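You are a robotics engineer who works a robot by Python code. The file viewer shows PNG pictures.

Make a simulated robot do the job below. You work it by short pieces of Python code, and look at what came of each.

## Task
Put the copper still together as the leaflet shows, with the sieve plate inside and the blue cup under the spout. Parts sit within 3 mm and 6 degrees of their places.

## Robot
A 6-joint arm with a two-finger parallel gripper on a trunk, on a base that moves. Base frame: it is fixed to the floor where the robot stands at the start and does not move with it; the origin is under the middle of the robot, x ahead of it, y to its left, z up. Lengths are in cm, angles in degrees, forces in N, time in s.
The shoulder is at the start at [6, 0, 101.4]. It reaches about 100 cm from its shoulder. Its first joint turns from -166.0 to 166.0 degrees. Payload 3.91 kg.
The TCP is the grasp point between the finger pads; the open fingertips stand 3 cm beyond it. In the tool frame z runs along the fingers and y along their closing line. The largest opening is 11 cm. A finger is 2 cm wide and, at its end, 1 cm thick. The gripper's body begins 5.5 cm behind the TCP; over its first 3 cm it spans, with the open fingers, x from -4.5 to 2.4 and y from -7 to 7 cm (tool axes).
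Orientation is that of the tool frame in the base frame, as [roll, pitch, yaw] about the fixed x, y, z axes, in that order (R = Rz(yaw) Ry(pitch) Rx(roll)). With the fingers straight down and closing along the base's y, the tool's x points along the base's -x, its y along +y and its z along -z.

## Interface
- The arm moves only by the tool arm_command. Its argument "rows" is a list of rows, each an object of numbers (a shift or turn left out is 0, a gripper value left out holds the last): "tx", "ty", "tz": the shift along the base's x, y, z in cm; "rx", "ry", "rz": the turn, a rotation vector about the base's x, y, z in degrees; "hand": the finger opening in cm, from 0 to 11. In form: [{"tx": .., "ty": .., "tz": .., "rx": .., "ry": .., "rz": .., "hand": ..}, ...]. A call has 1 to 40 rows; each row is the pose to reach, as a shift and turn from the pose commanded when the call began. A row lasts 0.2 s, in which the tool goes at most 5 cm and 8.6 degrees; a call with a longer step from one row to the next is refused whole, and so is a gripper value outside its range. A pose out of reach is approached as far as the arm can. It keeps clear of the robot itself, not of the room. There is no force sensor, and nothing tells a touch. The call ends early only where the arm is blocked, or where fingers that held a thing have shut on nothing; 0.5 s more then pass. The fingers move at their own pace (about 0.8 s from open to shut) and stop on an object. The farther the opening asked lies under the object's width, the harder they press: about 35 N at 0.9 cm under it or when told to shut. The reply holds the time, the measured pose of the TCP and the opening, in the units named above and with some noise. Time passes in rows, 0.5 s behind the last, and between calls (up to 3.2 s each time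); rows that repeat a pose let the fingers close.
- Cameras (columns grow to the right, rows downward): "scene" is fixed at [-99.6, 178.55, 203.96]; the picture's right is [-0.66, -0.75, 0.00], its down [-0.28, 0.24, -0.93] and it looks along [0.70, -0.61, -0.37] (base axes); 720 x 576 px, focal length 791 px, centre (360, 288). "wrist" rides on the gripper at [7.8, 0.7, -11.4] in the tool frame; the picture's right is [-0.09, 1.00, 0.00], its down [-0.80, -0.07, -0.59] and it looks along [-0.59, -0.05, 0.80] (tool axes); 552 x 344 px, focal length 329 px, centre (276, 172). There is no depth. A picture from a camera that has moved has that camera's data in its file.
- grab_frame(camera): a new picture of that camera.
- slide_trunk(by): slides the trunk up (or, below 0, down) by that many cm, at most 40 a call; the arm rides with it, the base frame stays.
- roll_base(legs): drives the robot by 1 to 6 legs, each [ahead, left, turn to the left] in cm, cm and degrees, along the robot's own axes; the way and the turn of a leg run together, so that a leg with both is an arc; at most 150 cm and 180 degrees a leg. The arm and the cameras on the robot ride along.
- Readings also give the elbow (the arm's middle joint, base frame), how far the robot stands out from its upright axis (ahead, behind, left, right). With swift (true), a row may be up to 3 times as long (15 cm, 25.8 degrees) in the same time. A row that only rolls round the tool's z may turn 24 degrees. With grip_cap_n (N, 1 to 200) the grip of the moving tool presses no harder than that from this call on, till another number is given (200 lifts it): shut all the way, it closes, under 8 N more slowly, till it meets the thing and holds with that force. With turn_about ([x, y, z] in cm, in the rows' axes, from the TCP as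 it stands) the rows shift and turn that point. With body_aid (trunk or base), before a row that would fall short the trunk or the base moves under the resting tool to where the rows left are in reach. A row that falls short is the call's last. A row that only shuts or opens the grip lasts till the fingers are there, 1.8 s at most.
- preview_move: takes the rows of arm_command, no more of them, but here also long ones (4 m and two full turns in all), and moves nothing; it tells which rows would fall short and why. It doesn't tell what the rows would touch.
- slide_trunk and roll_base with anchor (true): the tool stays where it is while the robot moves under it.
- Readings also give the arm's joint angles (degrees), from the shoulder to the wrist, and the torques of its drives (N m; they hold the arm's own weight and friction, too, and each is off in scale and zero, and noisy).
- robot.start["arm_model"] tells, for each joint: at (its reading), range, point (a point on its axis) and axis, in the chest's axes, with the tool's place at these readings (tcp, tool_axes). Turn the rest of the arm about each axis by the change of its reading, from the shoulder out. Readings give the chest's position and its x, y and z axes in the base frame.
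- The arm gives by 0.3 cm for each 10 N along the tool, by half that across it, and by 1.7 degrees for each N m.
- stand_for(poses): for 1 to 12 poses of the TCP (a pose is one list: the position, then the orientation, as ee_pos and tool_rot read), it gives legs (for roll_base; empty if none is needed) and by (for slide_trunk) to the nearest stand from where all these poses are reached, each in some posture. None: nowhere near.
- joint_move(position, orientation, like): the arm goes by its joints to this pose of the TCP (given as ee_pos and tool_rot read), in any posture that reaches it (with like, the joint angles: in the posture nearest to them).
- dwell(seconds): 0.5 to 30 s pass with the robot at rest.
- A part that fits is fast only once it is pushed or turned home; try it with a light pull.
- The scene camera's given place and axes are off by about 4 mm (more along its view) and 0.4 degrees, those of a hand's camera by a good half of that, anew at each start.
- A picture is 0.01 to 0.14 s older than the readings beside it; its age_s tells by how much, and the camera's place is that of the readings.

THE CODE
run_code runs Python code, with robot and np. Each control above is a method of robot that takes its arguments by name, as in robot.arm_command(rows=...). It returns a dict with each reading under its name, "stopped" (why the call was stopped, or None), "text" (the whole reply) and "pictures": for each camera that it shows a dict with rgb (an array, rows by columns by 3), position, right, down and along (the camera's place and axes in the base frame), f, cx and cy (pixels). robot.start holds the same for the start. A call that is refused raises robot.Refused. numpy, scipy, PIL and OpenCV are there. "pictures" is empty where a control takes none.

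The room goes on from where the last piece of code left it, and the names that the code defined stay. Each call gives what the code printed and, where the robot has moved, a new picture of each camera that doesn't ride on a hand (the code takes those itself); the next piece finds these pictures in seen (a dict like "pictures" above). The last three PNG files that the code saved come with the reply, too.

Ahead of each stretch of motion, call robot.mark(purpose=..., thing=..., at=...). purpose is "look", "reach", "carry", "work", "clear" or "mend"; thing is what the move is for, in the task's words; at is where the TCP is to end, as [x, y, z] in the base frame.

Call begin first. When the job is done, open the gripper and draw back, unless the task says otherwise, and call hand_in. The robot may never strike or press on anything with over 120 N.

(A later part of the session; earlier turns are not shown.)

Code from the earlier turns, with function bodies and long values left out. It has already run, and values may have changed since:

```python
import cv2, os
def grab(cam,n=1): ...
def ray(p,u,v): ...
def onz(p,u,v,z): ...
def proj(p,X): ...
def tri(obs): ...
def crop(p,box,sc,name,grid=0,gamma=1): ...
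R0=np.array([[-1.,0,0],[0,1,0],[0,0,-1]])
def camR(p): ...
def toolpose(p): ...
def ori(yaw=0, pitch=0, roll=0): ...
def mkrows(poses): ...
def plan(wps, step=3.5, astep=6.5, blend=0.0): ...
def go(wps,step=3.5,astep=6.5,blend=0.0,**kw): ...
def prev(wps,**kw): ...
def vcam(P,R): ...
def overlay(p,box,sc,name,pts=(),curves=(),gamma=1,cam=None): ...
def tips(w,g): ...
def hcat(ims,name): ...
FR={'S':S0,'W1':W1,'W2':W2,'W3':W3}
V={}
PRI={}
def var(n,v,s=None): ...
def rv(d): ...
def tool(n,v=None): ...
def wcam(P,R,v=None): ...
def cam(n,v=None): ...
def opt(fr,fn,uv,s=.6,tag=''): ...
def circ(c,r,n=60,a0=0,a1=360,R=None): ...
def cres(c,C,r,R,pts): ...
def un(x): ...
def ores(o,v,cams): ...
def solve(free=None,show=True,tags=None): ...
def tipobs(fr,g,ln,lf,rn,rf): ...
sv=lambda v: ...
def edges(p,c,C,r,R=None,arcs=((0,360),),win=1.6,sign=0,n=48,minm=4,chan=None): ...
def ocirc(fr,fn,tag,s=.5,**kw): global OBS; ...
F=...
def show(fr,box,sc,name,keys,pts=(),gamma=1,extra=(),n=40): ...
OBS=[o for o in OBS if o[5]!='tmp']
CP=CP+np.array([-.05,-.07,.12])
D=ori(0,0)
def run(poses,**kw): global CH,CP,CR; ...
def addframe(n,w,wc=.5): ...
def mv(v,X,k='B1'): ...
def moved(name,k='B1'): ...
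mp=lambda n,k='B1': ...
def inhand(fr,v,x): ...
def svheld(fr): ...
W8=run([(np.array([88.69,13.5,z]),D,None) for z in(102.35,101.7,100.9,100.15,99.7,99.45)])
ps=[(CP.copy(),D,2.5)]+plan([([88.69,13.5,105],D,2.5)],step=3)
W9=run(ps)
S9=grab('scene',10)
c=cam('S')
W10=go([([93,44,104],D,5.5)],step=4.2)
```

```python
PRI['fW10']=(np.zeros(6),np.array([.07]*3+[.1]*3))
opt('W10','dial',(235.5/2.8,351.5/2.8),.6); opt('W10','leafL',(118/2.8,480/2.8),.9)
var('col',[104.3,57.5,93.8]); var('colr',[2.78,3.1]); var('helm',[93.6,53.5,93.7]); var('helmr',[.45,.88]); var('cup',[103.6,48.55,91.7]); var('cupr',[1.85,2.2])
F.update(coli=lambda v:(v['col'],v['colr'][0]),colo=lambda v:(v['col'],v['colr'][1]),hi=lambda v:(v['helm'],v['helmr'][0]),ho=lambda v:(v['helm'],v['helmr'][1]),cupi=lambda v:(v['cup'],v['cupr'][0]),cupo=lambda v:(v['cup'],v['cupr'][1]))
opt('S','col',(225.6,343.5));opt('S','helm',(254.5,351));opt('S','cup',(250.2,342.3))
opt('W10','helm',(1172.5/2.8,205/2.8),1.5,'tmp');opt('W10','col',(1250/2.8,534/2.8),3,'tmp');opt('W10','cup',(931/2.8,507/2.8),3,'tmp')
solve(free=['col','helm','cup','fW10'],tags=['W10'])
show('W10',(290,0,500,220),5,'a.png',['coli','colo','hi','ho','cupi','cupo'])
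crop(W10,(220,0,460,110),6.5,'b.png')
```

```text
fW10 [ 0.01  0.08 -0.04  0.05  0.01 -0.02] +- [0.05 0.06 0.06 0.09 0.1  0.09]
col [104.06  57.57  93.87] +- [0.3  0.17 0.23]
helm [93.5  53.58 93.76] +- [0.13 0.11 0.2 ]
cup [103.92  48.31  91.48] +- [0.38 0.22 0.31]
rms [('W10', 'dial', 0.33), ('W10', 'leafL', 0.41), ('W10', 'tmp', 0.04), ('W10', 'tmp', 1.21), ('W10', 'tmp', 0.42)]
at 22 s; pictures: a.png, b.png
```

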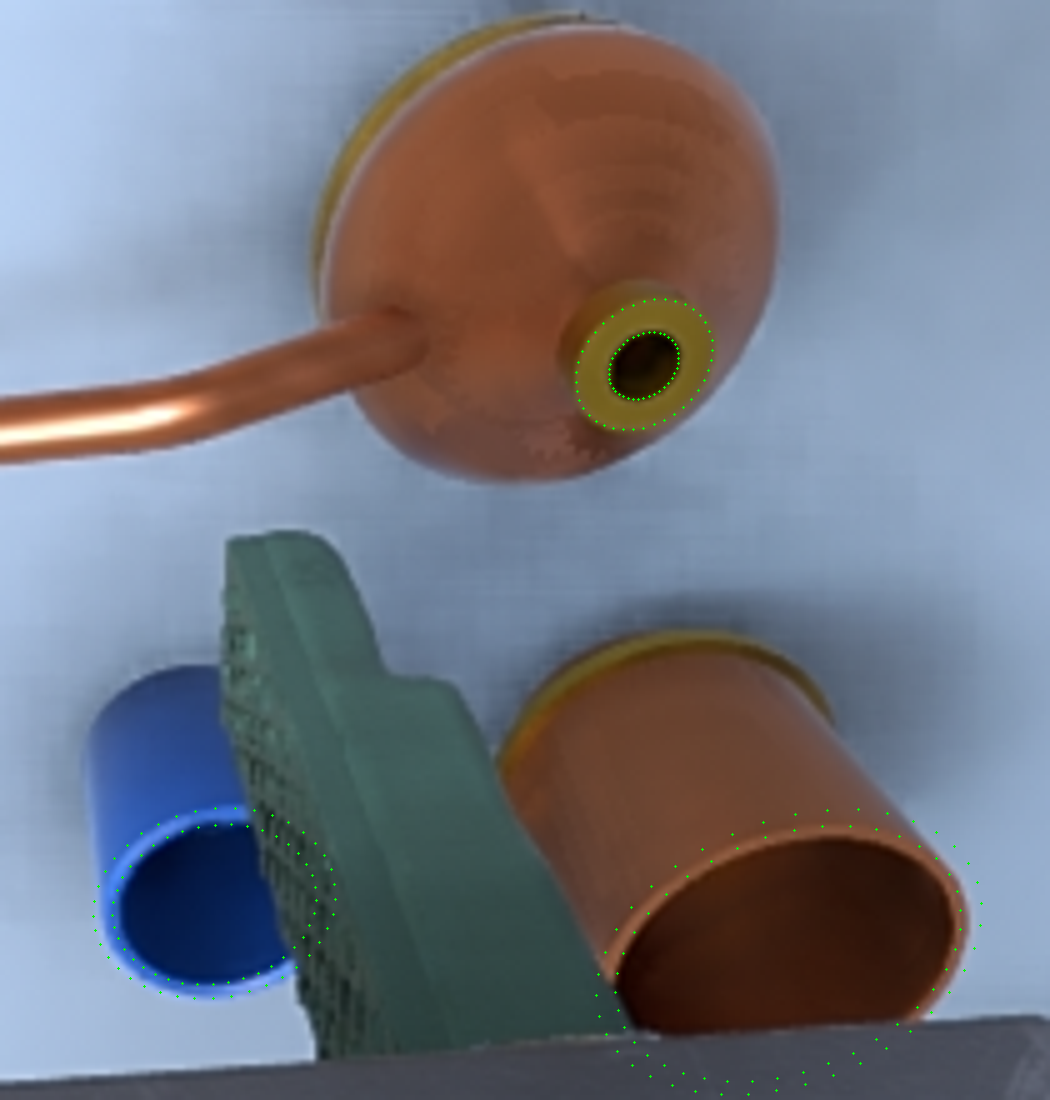

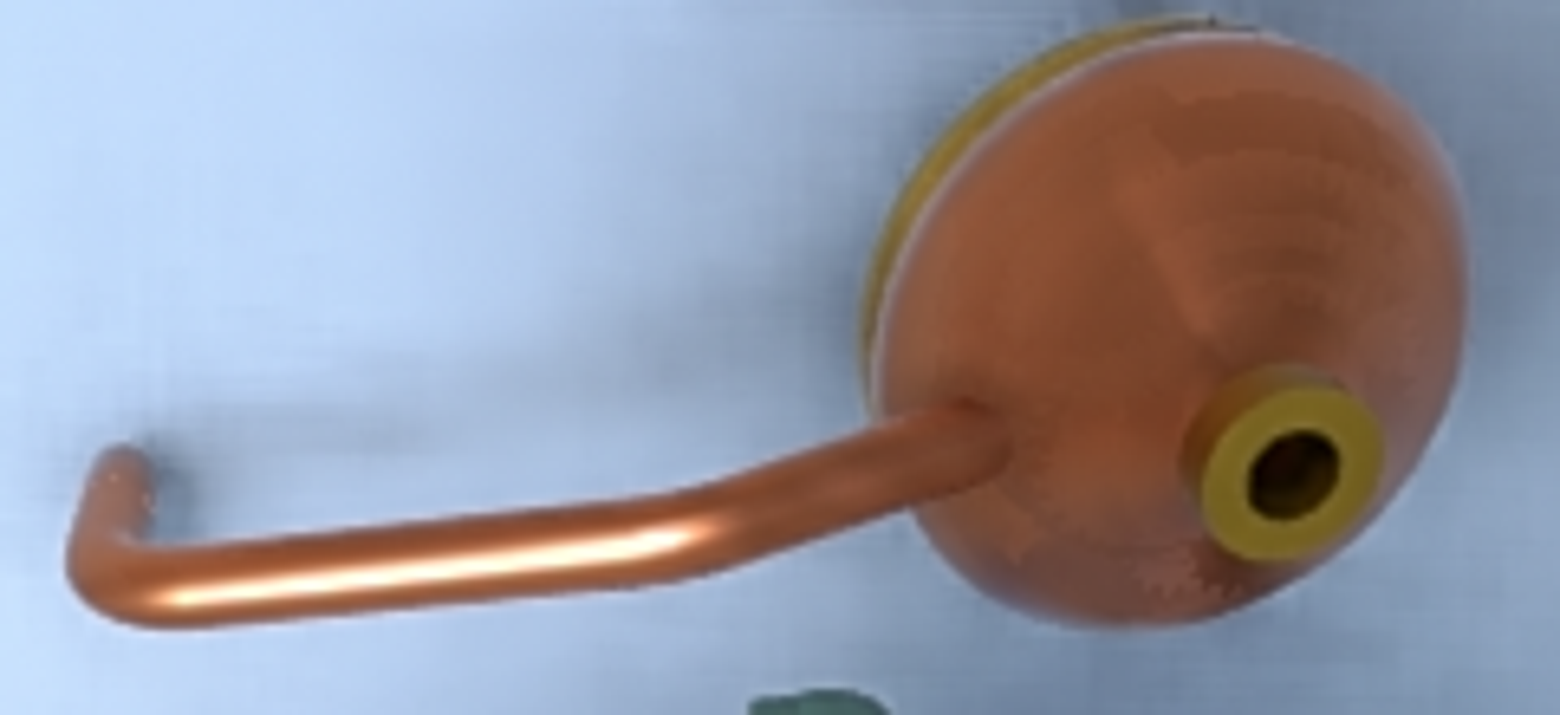

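```python
OBS=[o for o in OBS if o[5]!='tmp']
V['col'][0]+=.05; V['colr'][:]=[2.68,2.92]; V['cupr'][:]=[1.78,2.08]
for it in range(3):
    ocirc('W10',F['coli'],'coli',sign=1,arcs=[(75,280)],chan=[.6,.4,0],win=2.5)
    ocirc('W10',F['colo'],'colo',sign=-1,arcs=[(75,250)],chan=[1,0,-1],win=1.8)
    ocirc('W10',F['cupi'],'cupi',sign=1,arcs=[(175,390)],win=2.5)
    ocirc('W10',F['cupo'],'cupo',sign=1,arcs=[(280,390)],chan=[1,0,-.3],win=2)
    ocirc('W10',F['hi'],'hi',sign=1); ocirc('W10',F['ho'],'ho',sign=-1,chan=[0,1,-1])
    solve(free=['col','helm','cup','fW10','colr','cupr','helmr'],tags=['W10'],show=it==2)
cx_,cy_=V['col'][:2]
W11=go([([cx_-.5,cy_-.6,102],D,8.5),([cx_,cy_,98.8],D,8.5)],blend=.8); addframe('W11',W11)
show('W11',(60,0,480,240),3.6,'a.png',['coli','colo','cupi','cupo'])
```

```text
fW10 [ 0.01  0.08 -0.04  0.05  0.02 -0.01] +- [0.05 0.06 0.06 0.09 0.1  0.09]
col [104.24  57.51  93.84] +- [0.16 0.11 0.17]
colr [2.74 3.  ] +- [0.03 0.04]
helm [93.5  53.58 93.75] +- [0.09 0.09 0.19]
helmr [0.46 0.9 ] +- [0.01 0.01]
cup [103.86  48.37  91.53] +- [0.2  0.07 0.24]
cupr [1.85 2.09] +- [0.03 0.04]
rms [('W10', 'dial', 0.34), ('W10', 'leafL', 0.39), ('W10', 'coli', 0.21), ('W10', 'colo', 0.23), ('W10', 'cupi', 0.69), ('W10', 'cupo', 0.78), ('W10', 'hi', 0.13), ('W10', 'ho', 0.16)]
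t 23.5 stopped None cmd [104.24  57.51  98.8 ] ee err [ 0.28  0.07 -0.07] cam err [ 0.2   0.14 -0.04] rot err [-0.09  0.32 -0.15] [-0.1  0.4  0. ] grip 8.47 
  q [-30.8, 60.6, 0.0, 33.2, 0.1, 86.4, 31.5] tq [0.92, -28.17, -0.29, -8.72, -0.91, -0.01, 0.08] chest [34.94, 26.13, 101.37]
at 23 s; pictures: scene, a.png
```

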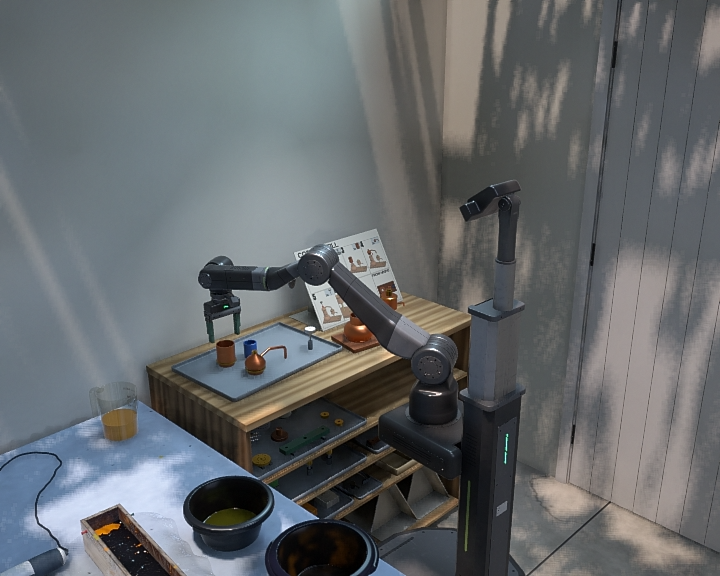

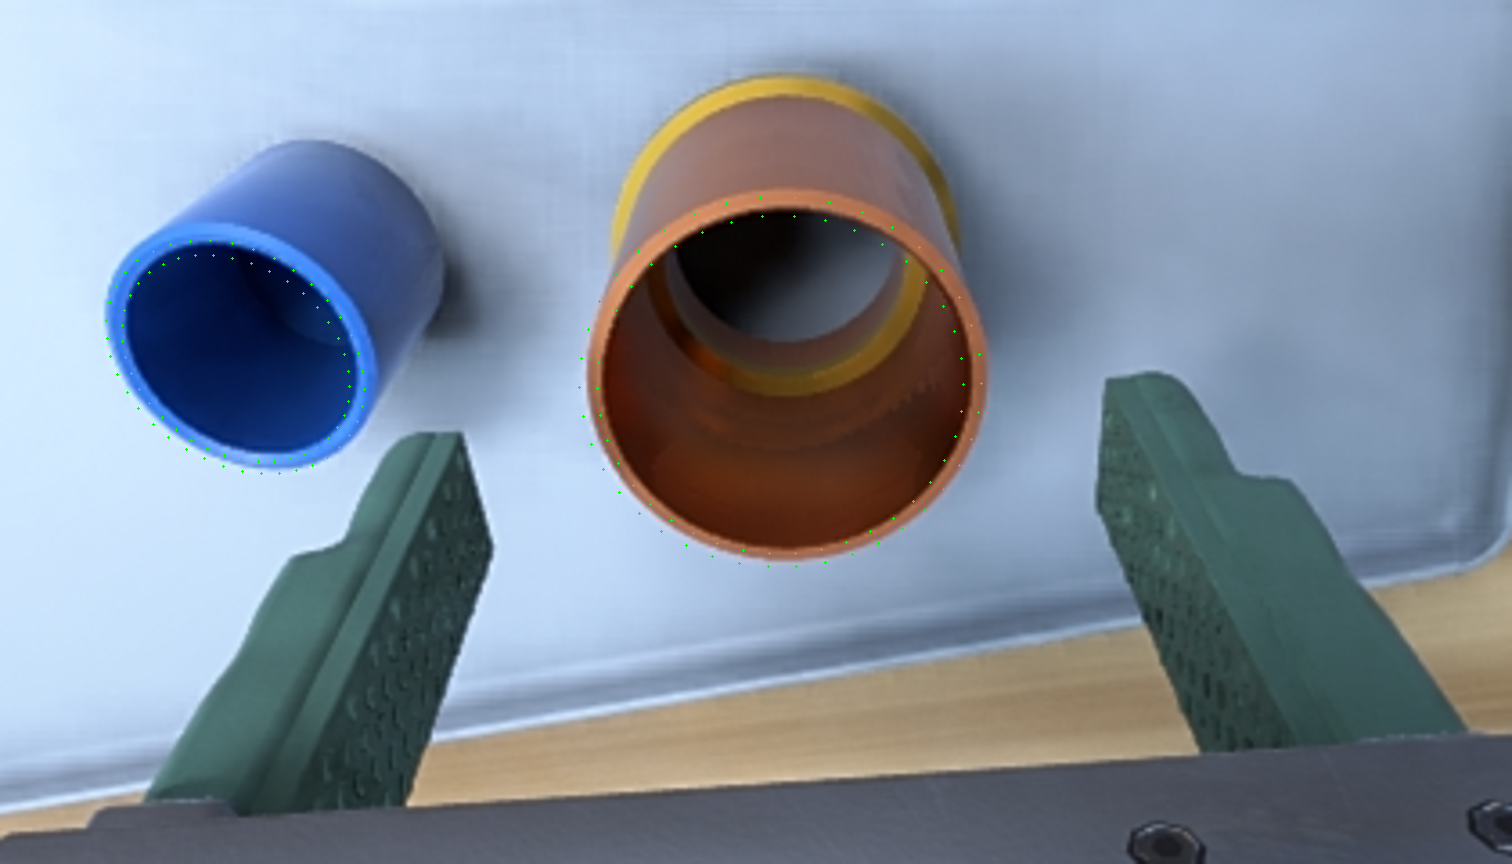

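```python
addframe('W10',W10,.1); addframe('W11',W11,.1)
for n in('fW10','fW11'): PRI[n]=(np.zeros(6),np.array([.05]*3+[.07]*3))
var('collar',[88.0,3.35,2.3]); F['clo']=lambda v:(np.r_[v['col'][:2],v['collar'][0]],v['collar'][1]); F['clm']=lambda v:(np.r_[v['col'][:2],v['collar'][0]],v['colr'][1]); F['clm2']=lambda v:(np.r_[v['col'][:2],v['collar'][0]],v['colr'][0]); F['cli']=lambda v:(np.r_[v['col'][:2],v['collar'][0]],v['collar'][2])
for it in range(3):
    ocirc('W11',F['coli'],'coli',sign=1,chan=[.6,.4,0],win=2.5)
    ocirc('W11',F['colo'],'colo',sign=-1,chan=[1,0,-1],win=2)
    ocirc('W11',F['cupi'],'cupi',sign=1,win=3,chan=[-.5,0,1])
    ocirc('W10',F['cupi'],'cupi',sign=1,arcs=[(185,385)],win=2,chan=[-.5,0,1])
    ocirc('W11',F['cupo'],'cupo',sign=1,arcs=[(240,390)],chan=[1,0,-.3],win=2.5)
    if it>0:
        ocirc('W11',F['clo'],'clo',sign=-1,arcs=[(110,260)],chan=[1,0,-1],win=2.5)
        ocirc('W11',F['clm'],'clm',sign=1,arcs=[(120,250)],chan=[0,1,-1],win=2.5)
        ocirc('W11',F['clm2'],'clm2',sign=-1,arcs=[(-20,70)],chan=[0,1,-1],win=2.5)
        ocirc('W11',F['cli'],'cli',sign=1,arcs=[(-20,70)],chan=[0,1,-1],win=2.5)
    solve(free=['col','helm','cup','fW10','fW11','colr','cupr']+(['collar'] if it else []),tags=['W10','W11'],show=it==2)
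print(tool('W11')[0]-CP)
show('W11',(60,0,360,180),5,'a.png',['coli','colo','cupi','cupo','clo','clm','cli'])
```

```text
fW10 [ 0.    0.04  0.01  0.01 -0.    0.02] +- [0.03 0.04 0.04 0.06 0.07 0.06]
col [104.29  57.61  93.73] +- [0.07 0.05 0.09]
colr [2.76 3.  ] +- [0.02 0.02]
helm [93.47 53.61 93.76] +- [0.07 0.07 0.15]
cup [103.81  48.48  91.48] +- [0.06 0.04 0.08]
cupr [1.87 2.18] +- [0.01 0.02]
fW11 [ 0.02 -0.05  0.01 -0.02  0.01  0.01] +- [0.04 0.05 0.04 0.06 0.07 0.07]
collar [87.97  3.28  2.25] +- [0.12 0.02 0.02]
rms [('W10', 'dial', 0.23), ('W10', 'leafL', 0.28), ('W10', 'coli', 0.23), ('W10', 'colo', 0.27), ('W10', 'cupo', 0.96), ('W10', 'hi', 0.13), ('W10', 'ho', 0.15), ('W11', 'coli', 0.21), ('W11', 'colo', 0.17), ('W11', 'cupi', 0.12), ('W10', 'cupi', 0.22), ('W11', 'cupo', 0.15), ('W11', 'clo', 0.18), ('W11', 'clm', 0.29), ('W11', 'clm2', 0.15), ('W11', 'cli', 0.58)]
[ 0.24  0.04 -0.04]
at 23 s; pictures: a.png
```

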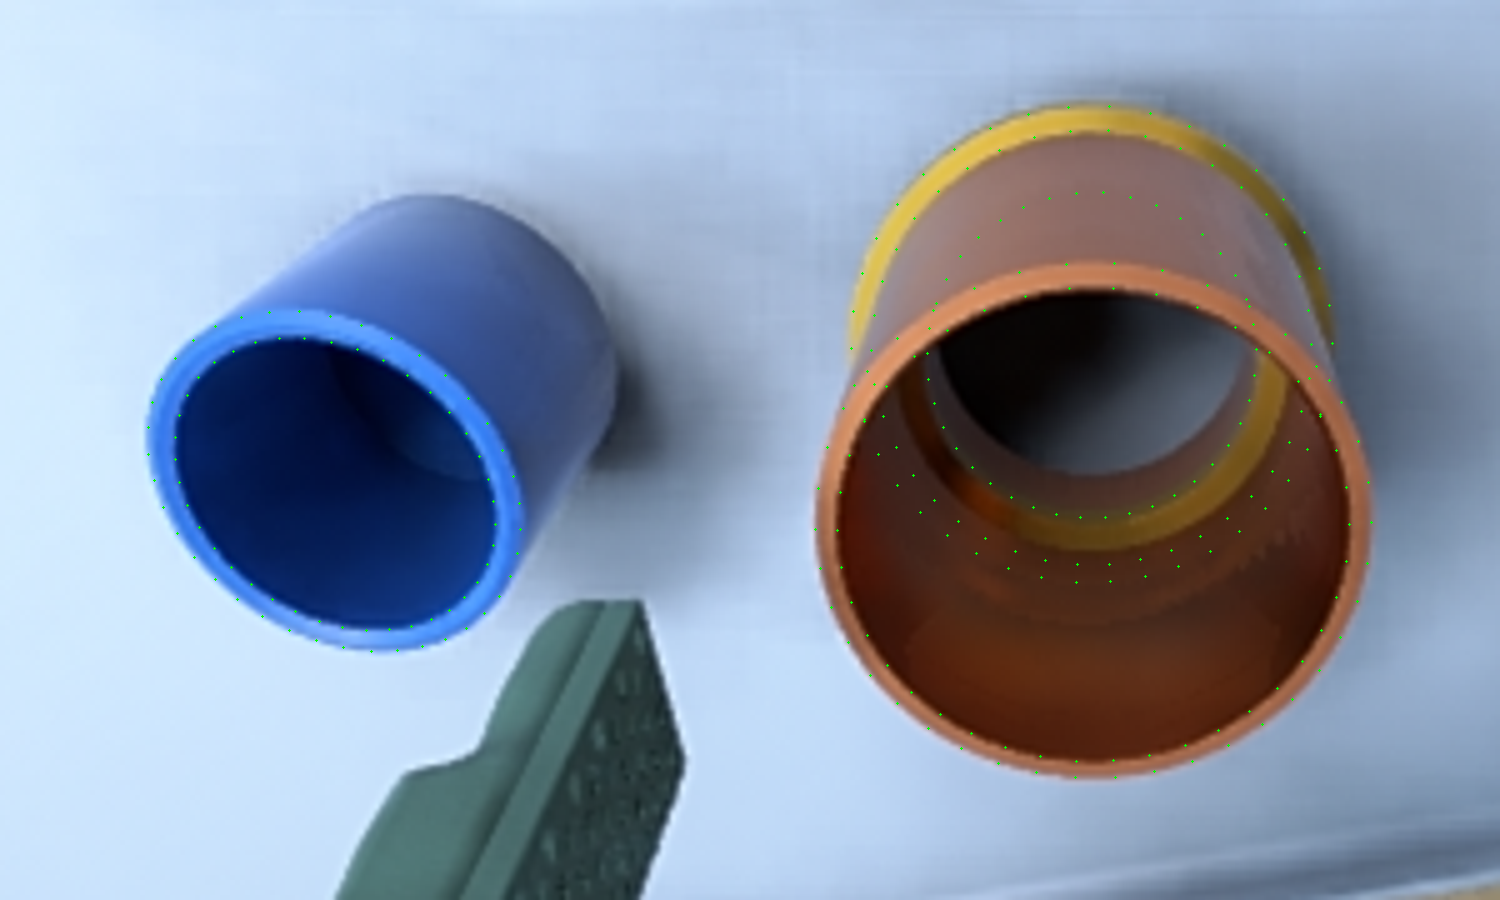

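```python
Rg=rv([.05,-.28,0])@D
ps=plan([([104.29-.22,57.61-.05,92.55],Rg,8.0)],step=2.8)
ps.append((ps[-1][0],Rg,0))
W12=run(ps,grip_cap_n=25); addframe('W12',W12,.1)
show('W12',(100,0,460,240),4,'a.png',['coli','colo','cupi','cupo','clo','clm'])
```

```text
t 26.2 stopped None cmd [104.07  57.56  92.55] ee err [-0.01  0.07 -0.07] cam err [ 0.06  0.12 -0.  ] rot err [-0.31  0.16 -0.07] [-0.25  0.08 -0.  ] grip 6.01 
  q [-31.1, 62.9, 0.0, 39.0, -0.2, 77.9, 31.9] tq [0.95, -27.77, 0.04, -8.22, -0.86, -0.06, 0.03] chest [34.93, 26.13, 101.37]
at 26 s; pictures: scene, a.png
```

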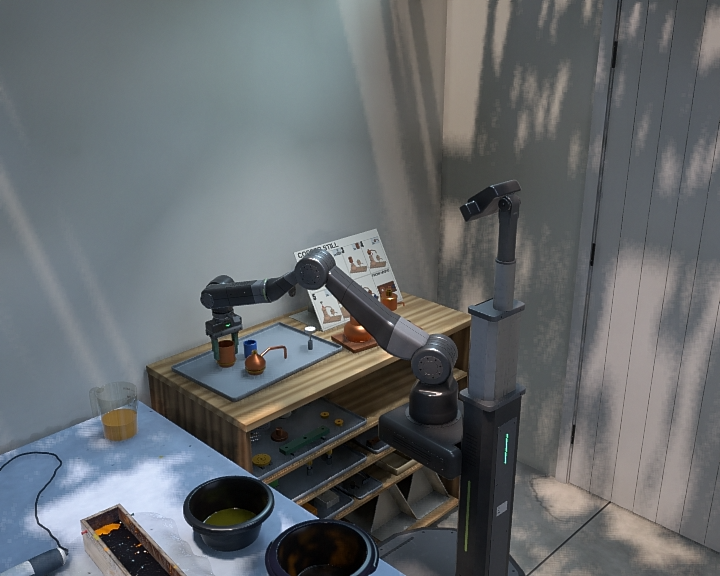

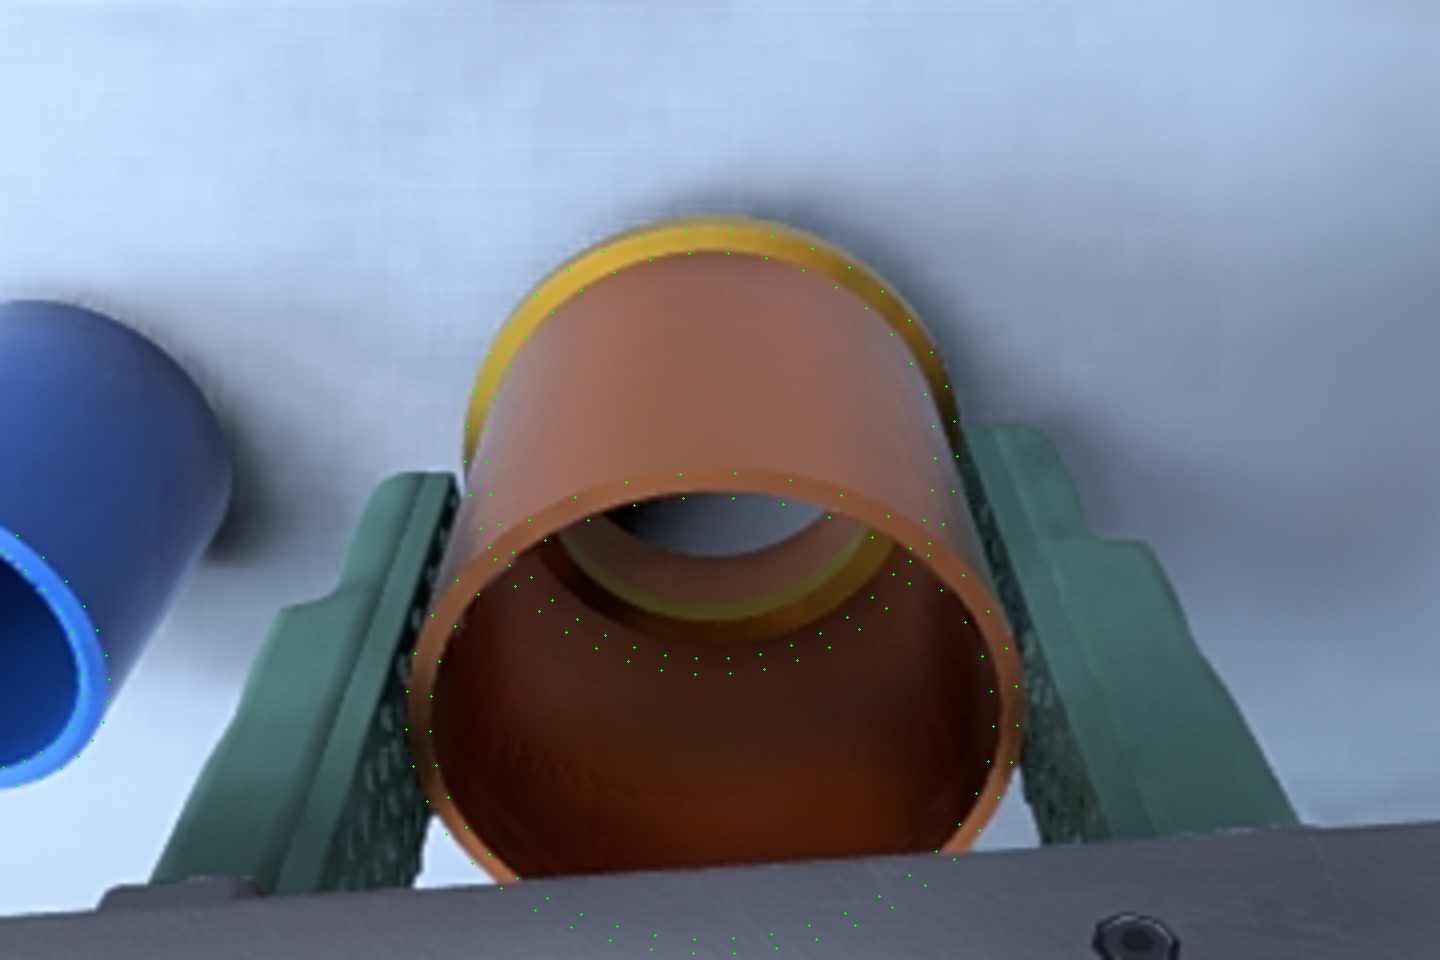

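```python
robot.mark(purpose='carry',thing='copper column',at=[88.75,13.5,101.2])
W13=go([([103.8,57.0,102.5],D,None),([88.9,14.2,108],D,None),([88.75,13.5,104.9],D,None)],blend=.9,step=4); addframe('W13',W13,.2)
var('colh',[-.1,0,-1.2,0,0],[1,1,.07,1.5,1.5])
def colpose(fr,v):
    P,R=tool(fr,v); h=v['colh']; Rc=R@rv([h[3],h[4],0]); return P+R@h[:3],Rc
def colc(fr,kind):
    def f(v):
        C,Rc=colpose(fr,v); dz=v['col'][2]-v['collar'][0]
        d,r={'i':(0,v['colr'][0]),'o':(0,v['colr'][1]),'m':(dz,v['colr'][1]),'m2':(dz,v['colr'][0]),'c':(dz,v['collar'][1])}[kind]
        return C+Rc[:,2]*d,r,Rc@R0
    return f
for k in('i','o','m','m2','c'): F['ch'+k]=colc('W13',k)
show('W13',(100,0,460,240),4,'a.png',['chi','cho','chm','poti1','poto1'])
show('W13',(0,0,552,260),2.6,'b.png',['socki1','socko1'],[mv(V,V['bFL']),V['dial']])
```

```text
t 29.9 stopped None cmd [ 88.75  13.5  104.9 ] ee err [-0.07 -0.17  0.03] cam err [-0.05 -0.27  0.06] rot err [ 0.15  0.18 -0.01] [ 0.2  0.1 -0. ] grip 6.01 
  q [8.3, 29.0, 0.0, 79.1, 0.2, 72.0, -7.6] tq [0.35, -17.53, 0.2, -7.71, -1.1, 0.0, 0.08] chest [34.9, 26.06, 101.47]
at 30 s; pictures: scene, a.png, b.png
```

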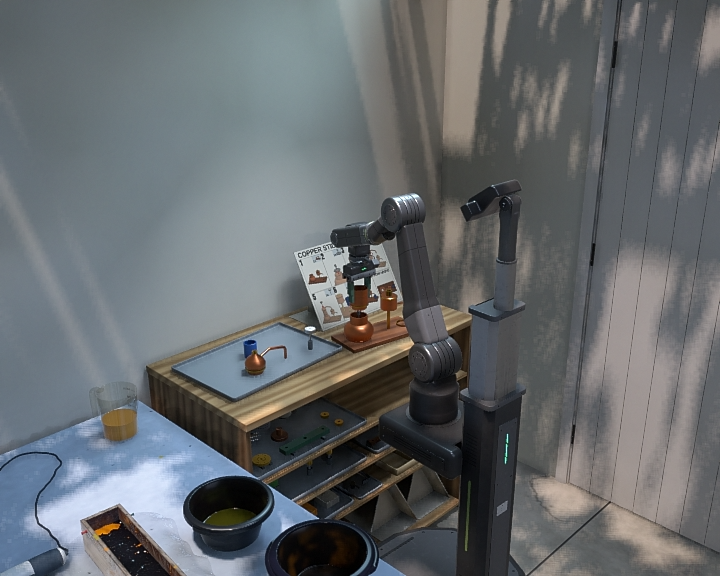

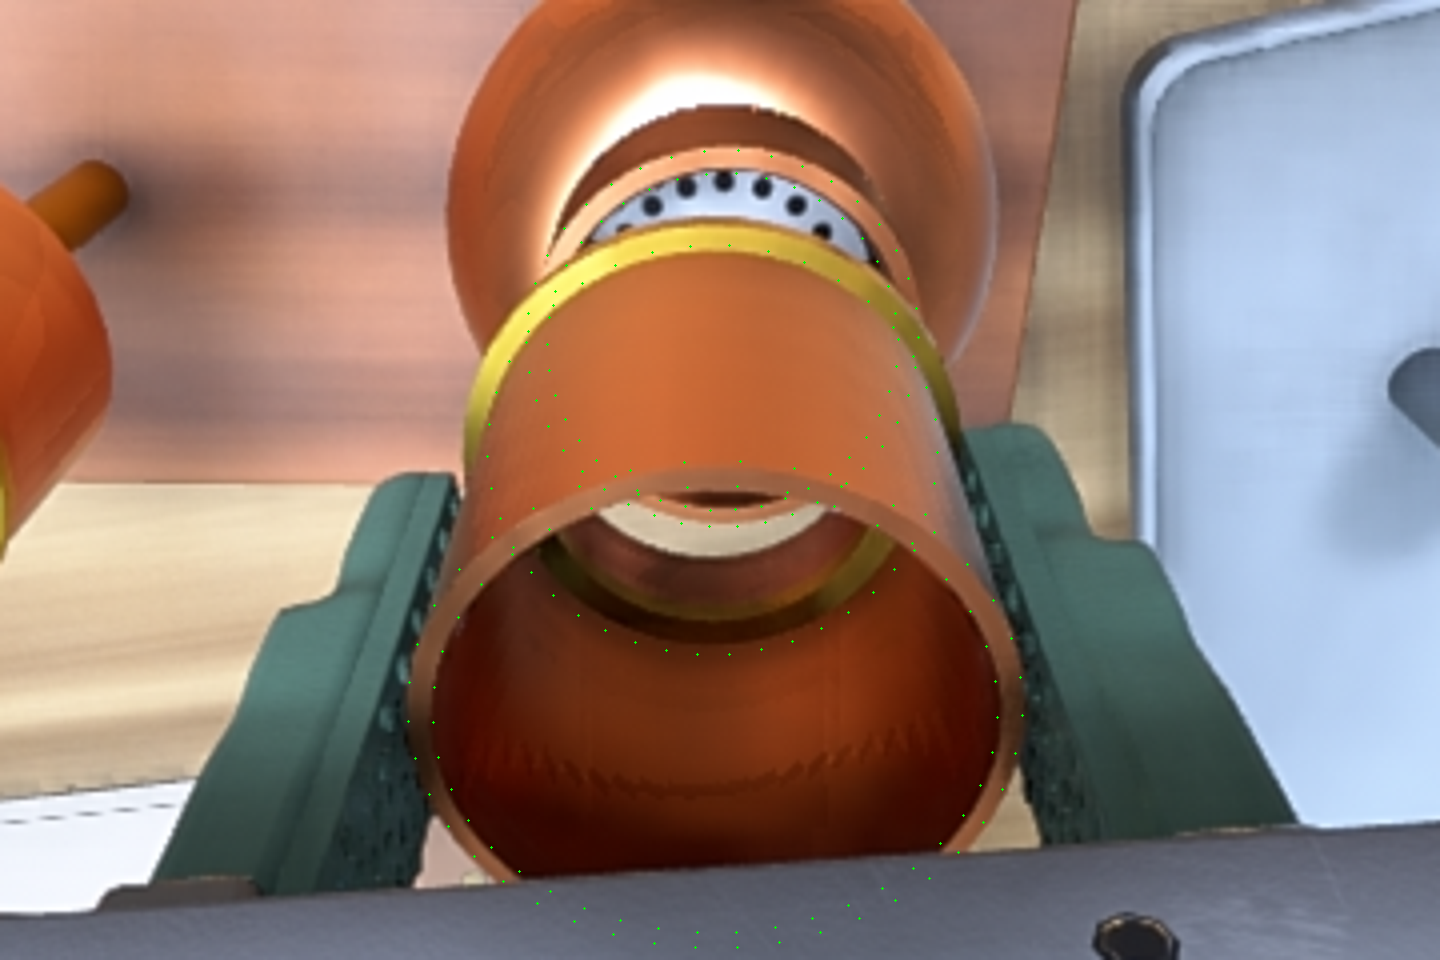

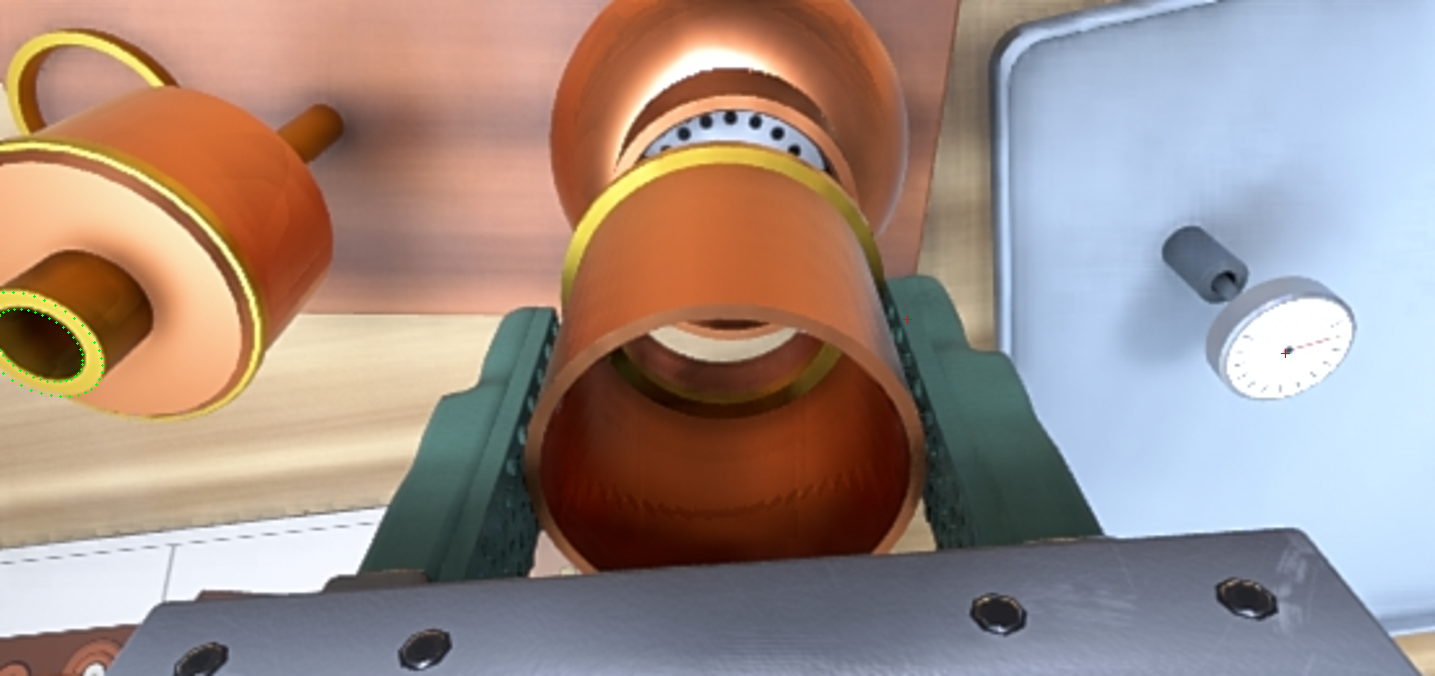

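```python
PRI['fW13']=(np.zeros(6),np.array([.05]*3+[.07]*3)); PRI['fW12']=PRI['fW13']
opt('W13','dial',(1288/2.6,350/2.6),.6)
V['colh'][0]=-.2
for it in range(2):
    ocirc('W13',F['chi'],'chi',sign=1,arcs=[(60,150),(210,290)],chan=[.6,.4,0],win=2.5)
    ocirc('W13',F['chi'],'chi2',sign=-1,arcs=[(155,172),(185,200)],chan=[0,.5,.5],win=2.5,n=100)
    ocirc('W12',colc('W12','i'),'chi',sign=1,arcs=[(60,145),(180,290)],chan=[.6,.4,0],win=2.5)
    ocirc('W12',F['cupi'],'cupi',sign=1,win=3,chan=[-.5,0,1])
    ocirc('W13',F['chm'],'chm',sign=1,arcs=[(120,250)],chan=[0,1,-1],win=2.5)
    ocirc('W13',F['poto1'],'poto',sign=-1,arcs=[(140,215)],chan=[.6,.4,0],win=2)
    ocirc('W13',F['poti1'],'poti',sign=1,arcs=[(-15,10)],chan=[.6,.4,0],win=2,n=80)
    ocirc('W13',F['socki1'],'socki',sign=1,chan=[.3,.7,0],win=2.5)
    solve(free=['colh','fW13','fW12','B1','collar'],tags=['W12','W13'],show=it==1)
C,Rc=colpose('W13',V); B=C+Rc[:,2]*7.45
print('tool-cmd',tool('W13')[0]-CP,'top',C,'axis',Rc[:,2]*57.3,'bottom',B,'off',B[:2]-V['B1'][:2], 'W12 top',colpose('W12',V)[0],colpose('W12',V)[1][:,2]*57.3)
S13=grab('scene',10); FR['S13']=S13
show('S13',(335,275,405,350),14,'a.png',['chi','chc','poto1'],extra=[circ(B,2.55,30)],n=24)
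```

```text
B1 [88.83 13.52 -9.82] +- [0.   0.   0.03]
collar [87.98  3.28  2.24] +- [0.03 0.01 0.02]
fW12 [ 0.03  0.04 -0.06  0.02 -0.    0.01] +- [0.02 0.03 0.04 0.07 0.07 0.07]
fW13 [ 0.04 -0.06  0.    0.01 -0.02 -0.03] +- [0.01 0.02 0.02 0.06 0.07 0.05]
colh [-0.1   0.   -1.31 -0.07 -0.17] +- [0.01 0.01 0.02 0.17 0.14]
rms [('W13', 'dial', 0.33), ('W13', 'chi', 0.27), ('W13', 'chi2', 0.88), ('W12', 'chi', 0.28), ('W12', 'cupi', 0.23), ('W13', 'chm', 0.26), ('W13', 'poto', 0.17), ('W13', 'poti', 0.11), ('W13', 'socki', 0.17)]
tool-cmd [-0.   -0.23  0.04] top [ 88.85  13.27 106.25] axis [  0.08   0.22 -57.3 ] bottom [88.86 13.3  98.8 ] off [ 0.03 -0.23] W12 top [104.22  57.69  93.77] [  0.34  -0.11 -57.3 ]
at 30 s; pictures: a.png
```

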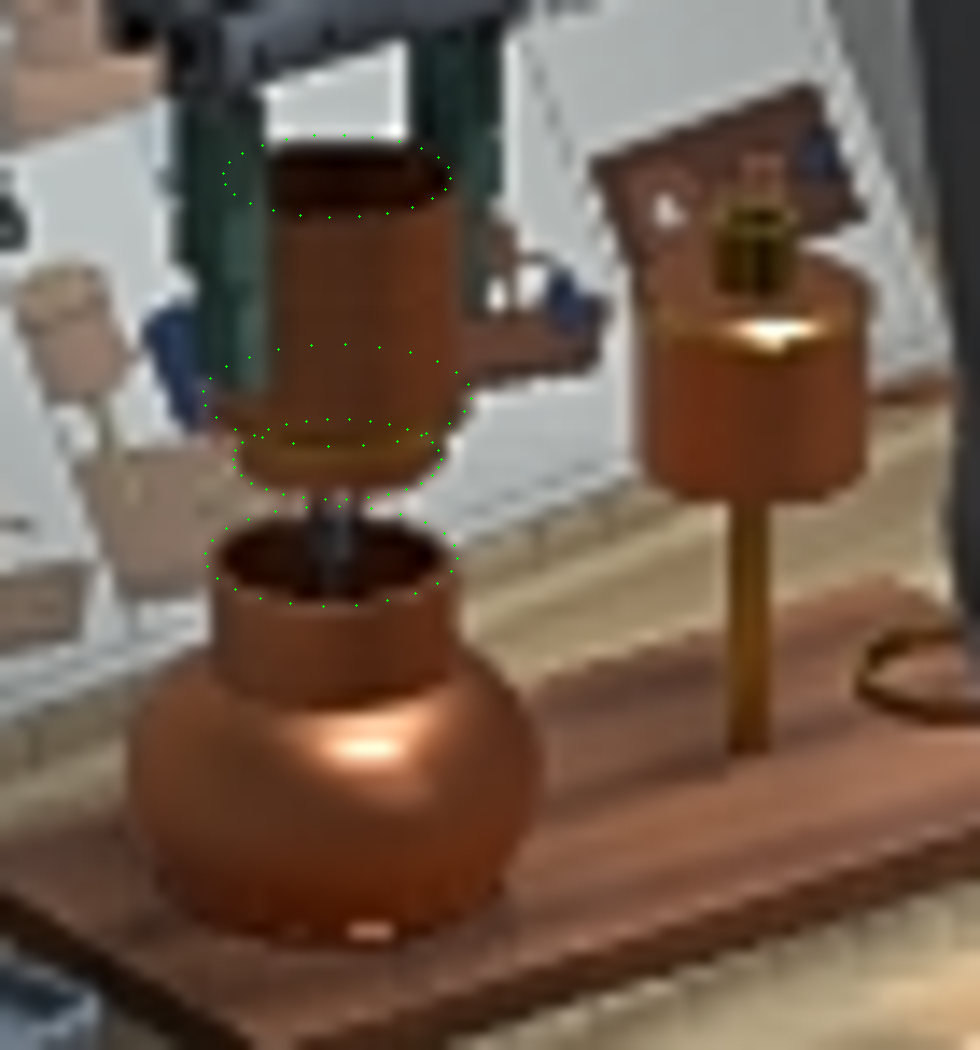

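```python
W14=run([(np.array([88.73,13.58,z]),D,None) for z in(104.3,103.4,102.85)]); addframe('W14',W14,.2); PRI['fW14']=PRI['fW13']
def locate(fr,ringv=True):
    for it in range(2):
        ocirc(fr,F['poto1'],'poto',sign=-1,arcs=[(150,205)],chan=[.6,.4,0],win=2.5,n=80)
        ocirc(fr,F['ringi1'],'ringi',sign=1,arcs=[(150,280)],chan=[0,1,-.5],win=2.2)
        ocirc(fr,F['dialw'],'dialw',sign=-1,win=2.5)
        solve(free=['f'+fr],tags=[fr],show=it==1)
locate('W14')
C,Rc=colpose('W14',V); B=C+Rc[:,2]*7.45
print('tool-cmd',tool('W14')[0]-CP,'top',C,'axis',Rc[:,2]*57.3,'bottom',B,'off',B[:2]-V['B1'][:2])
show('W14',(0,0,552,260),2.8,'b.png',['poto1','ringi1','dialw'])
```

```text
t 31.5 stopped None cmd [ 88.73  13.58 102.85] ee err [-0.09 -0.01 -0.22] cam err [-0.   -0.03 -0.09] rot err [ 0.27  0.21 -0.18] [ 0.2 -0.  -0. ] grip 6.01 
  q [8.0, 30.3, 0.0, 81.1, 0.2, 68.7, -7.3] tq [1.13, -17.92, 0.03, -7.4, -1.02, -0.01, 0.07] chest [34.9, 26.06, 101.47]
fW14 [ 0.05 -0.1   0.02 -0.01 -0.04 -0.03] +- [0.01 0.03 0.03 0.06 0.07 0.04]
rms [('W14', 'poto', 0.11), ('W14', 'ringi', 0.17), ('W14', 'dialw', 0.37)]
tool-cmd [ 0.02 -0.12 -0.1 ] top [ 88.85  13.46 104.06] axis [  0.13   0.24 -57.3 ] bottom [88.87 13.49 96.61] off [ 0.03 -0.03]
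at 32 s; pictures: scene, b.png
```

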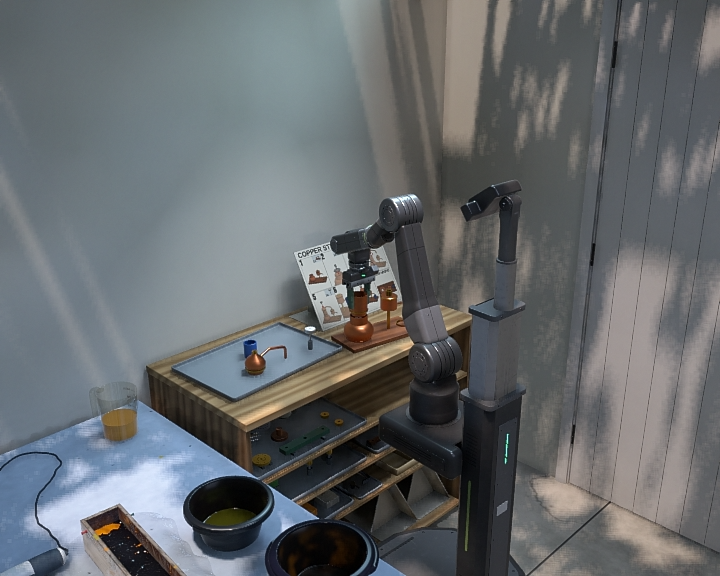

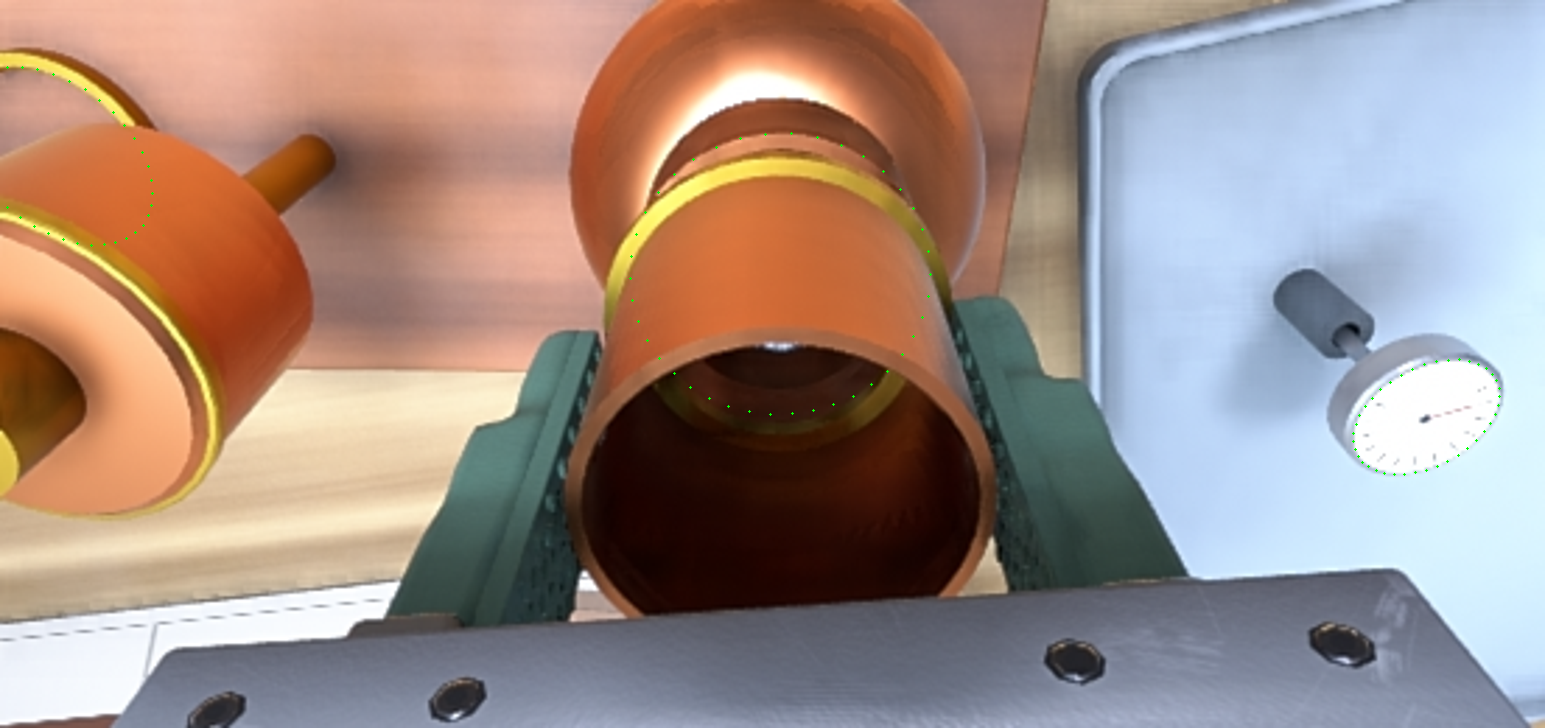

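```python
W15=run([(np.array([88.72,13.57,z]),D,None) for z in(102.35,101.75,101.3,101.0)]); addframe('W15',W15,0); PRI['fW15']=(np.zeros(6),np.array([.07]*3+[.1]*3))
def locate2(fr):
    for it in range(2):
        ocirc(fr,F['ringi1'],'ringi',sign=1,arcs=[(150,280)],chan=[0,1,-.5],win=2.2)
        ocirc(fr,F['dialw'],'dialw',sign=-1,win=2.5)
        solve(free=['f'+fr],tags=[fr],show=it==1)
locate2('W15')
C,Rc=colpose('W15',V); B=C+Rc[:,2]*7.45
print('tool-cmd',tool('W15')[0]-CP,'top',C,'axis',Rc[:,2]*57.3,'bottom',B,'off',B[:2]-V['B1'][:2])
for k in('i','o','m','m2','c'): F['ch'+k]=colc('W15',k)
show('W15',(0,0,552,260),2.8,'b.png',['chi','chm','ringi1','dialw'])
S15=grab('scene',10); FR['S15']=S15
show('S15',(335,275,405,350),12,'a.png',['chi'],n=24)
```

```text
t 32.6 stopped None cmd [ 88.72  13.57 101.  ] ee err [-0.15 -0.01  0.03] cam err [-0.03 -0.01  0.09] rot err [-0.03 -0.22 -0.18] [ 0.1 -0.2 -0.2] grip 6.01 
  q [7.8, 31.2, 0.0, 82.8, 0.1, 65.8, -7.1] tq [0.21, -17.79, 0.0, -6.07, -0.72, 0.59, 0.01] chest [34.93, 26.04, 101.47]
no edges W15 ringi
no edges W15 ringi
fW15 [ 0.01 -0.02  0.03  0.02 -0.03 -0.01] +- [0.04 0.04 0.05 0.09 0.1  0.09]
rms [('W15', 'dialw', 0.35)]
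tool-cmd [-0.08 -0.04  0.09] top [ 88.74  13.54 102.4 ] axis [  0.41   0.12 -57.3 ] bottom [88.79 13.55 94.95] off [-0.04  0.03]
at 33 s; pictures: scene, b.png, a.png
```

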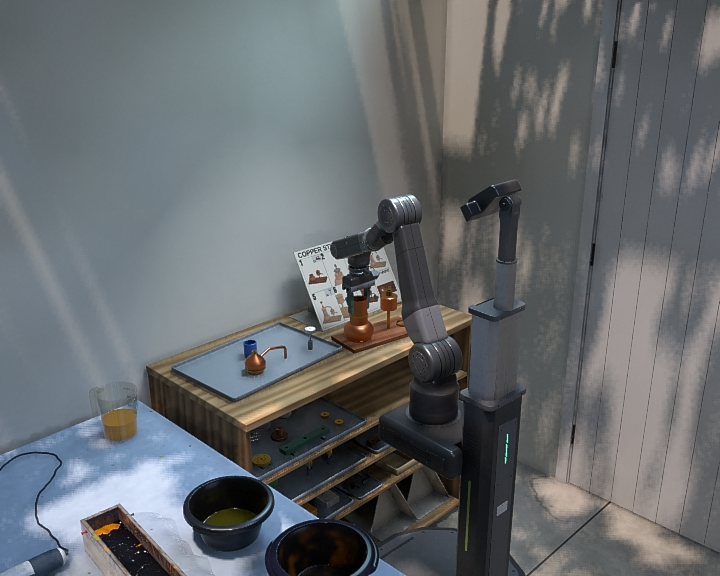

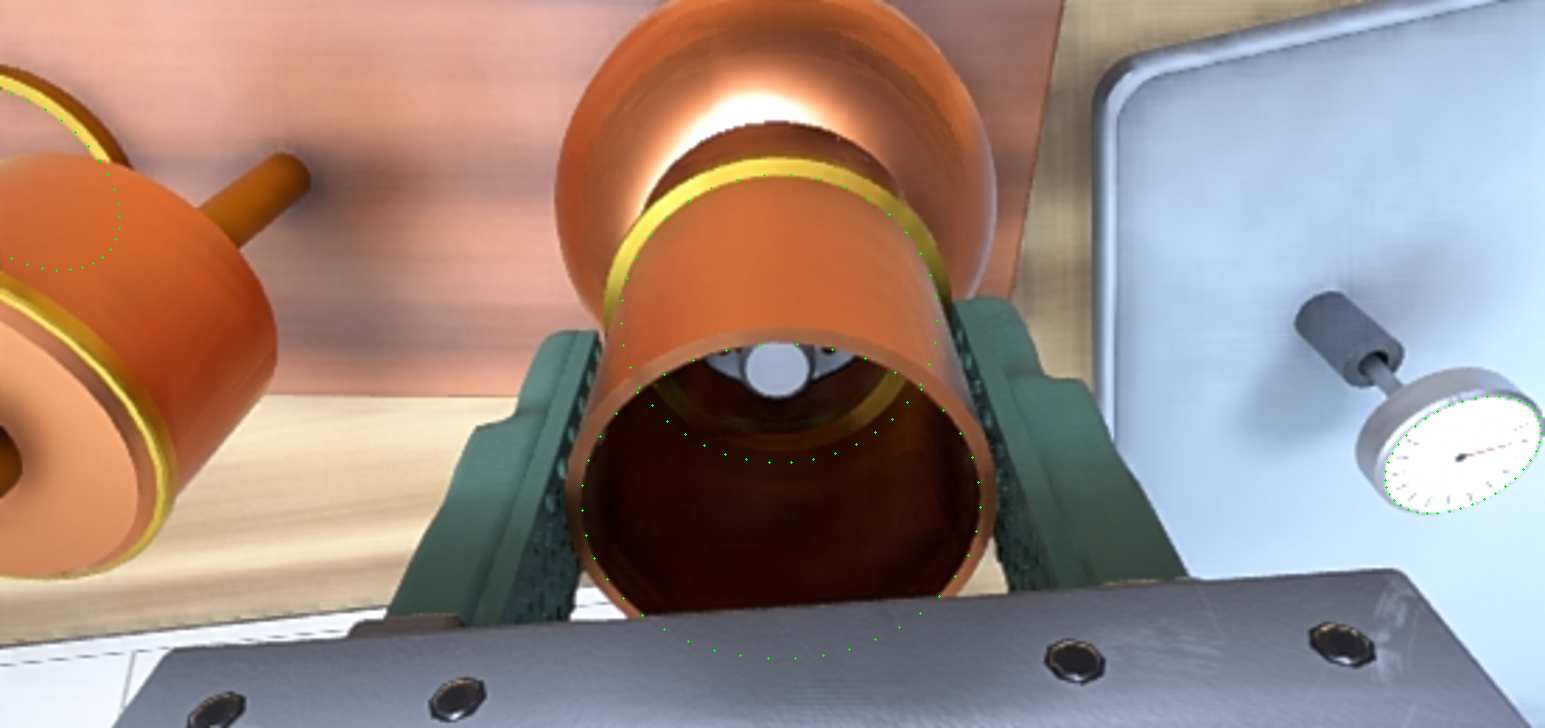

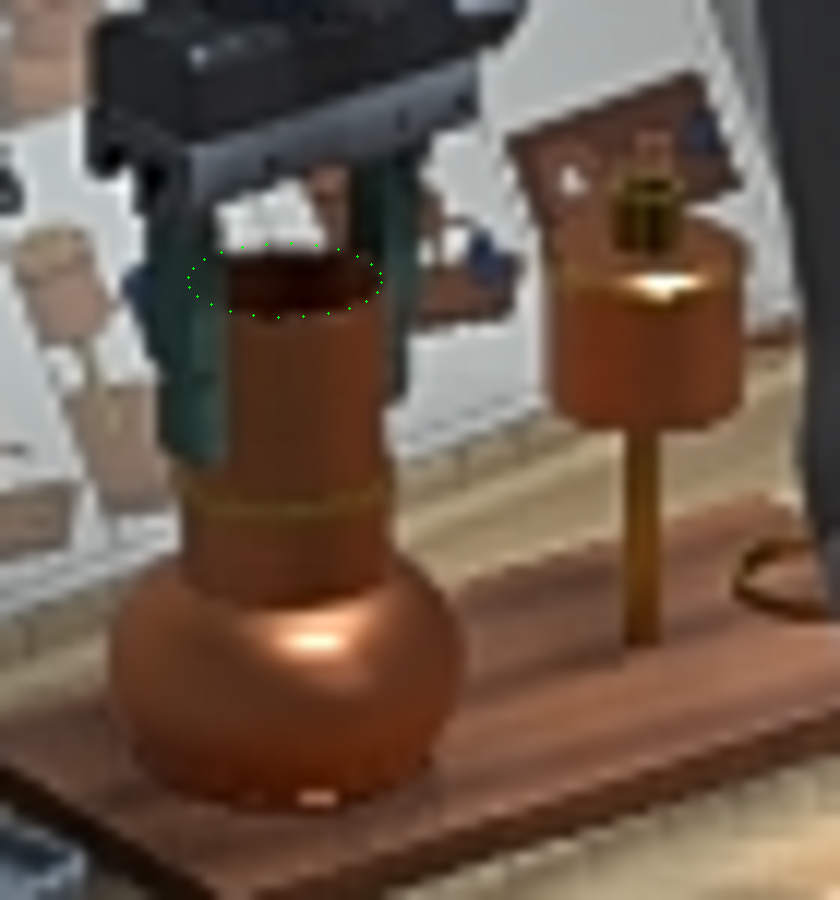

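```python
robot.mark(purpose='work',thing='copper column',at=[88.72,13.57,100.6])
Wp=run([(np.array([88.72,13.57,z]),D,None) for z in(100.75,100.55)])
Wq=run([(np.array([88.72,13.57,z]),D,None) for z in(101.0,101.4)])
def flow(a,b,box):
    A=cv2.cvtColor(a['rgb'],cv2.COLOR_RGB2GRAY).astype(np.float32); Bm=cv2.cvtColor(b['rgb'],cv2.COLOR_RGB2GRAY).astype(np.float32)
    M=np.array([[1,0,box[0]],[0,1,box[1]]],np.float32)
    cc,M=cv2.findTransformECC(A[box[1]:box[3],box[0]:box[2]],Bm,M,cv2.MOTION_TRANSLATION,(3,100,1e-6),None,3)
    return np.round(M[:,2]-box[:2],2)
for w in(Wp,Wq): print('dial',flow(W15,w,(490,135,548,185)),'post',flow(W15,w,(75,48,120,90)),'col',flow(W15,w,(215,110,340,125)),'knob',flow(W15,w,(262,128,294,148)))
crop(Wq,(0,0,552,260),2.4,'b.png')
```

```text
t 33.1 stopped None cmd [ 88.72  13.57 100.55] ee err [-0.16 -0.01  0.47] cam err [-0.04 -0.01  0.52] rot err [-0.09 -0.32 -0.13] [-0.  -0.3 -0.1] grip 6.01 
  q [7.8, 31.2, 0.0, 82.8, 0.0, 65.6, -7.1] tq [1.38, -12.66, -0.08, -3.22, 0.15, 0.89, -0.06] chest [34.88, 26.07, 101.49]
t 33.9 stopped None cmd [ 88.72  13.57 101.4 ] ee err [-0.17  0.01 -0.12] cam err [-0.03 -0.05 -0.02] rot err [-0.07 -0.18 -0.22] [-0.  -0.3 -0. ] grip 6.01 
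  q [7.7, 30.9, 0.0, 82.8, -0.1, 66.0, -6.8] tq [-0.64, -18.18, -0.13, -6.32, -0.33, 1.06, 0.07] chest [34.94, 26.02, 101.46]
dial [0.32 0.57] post [-0.13 -0.1 ] col [0.   0.02] knob [0.03 0.51]
dial [-1.97 -1.65] post [ 1.69 -1.5 ] col [-0.08 -0.45] knob [-0.58 -2.55]
at 34 s; pictures: scene, b.png
```

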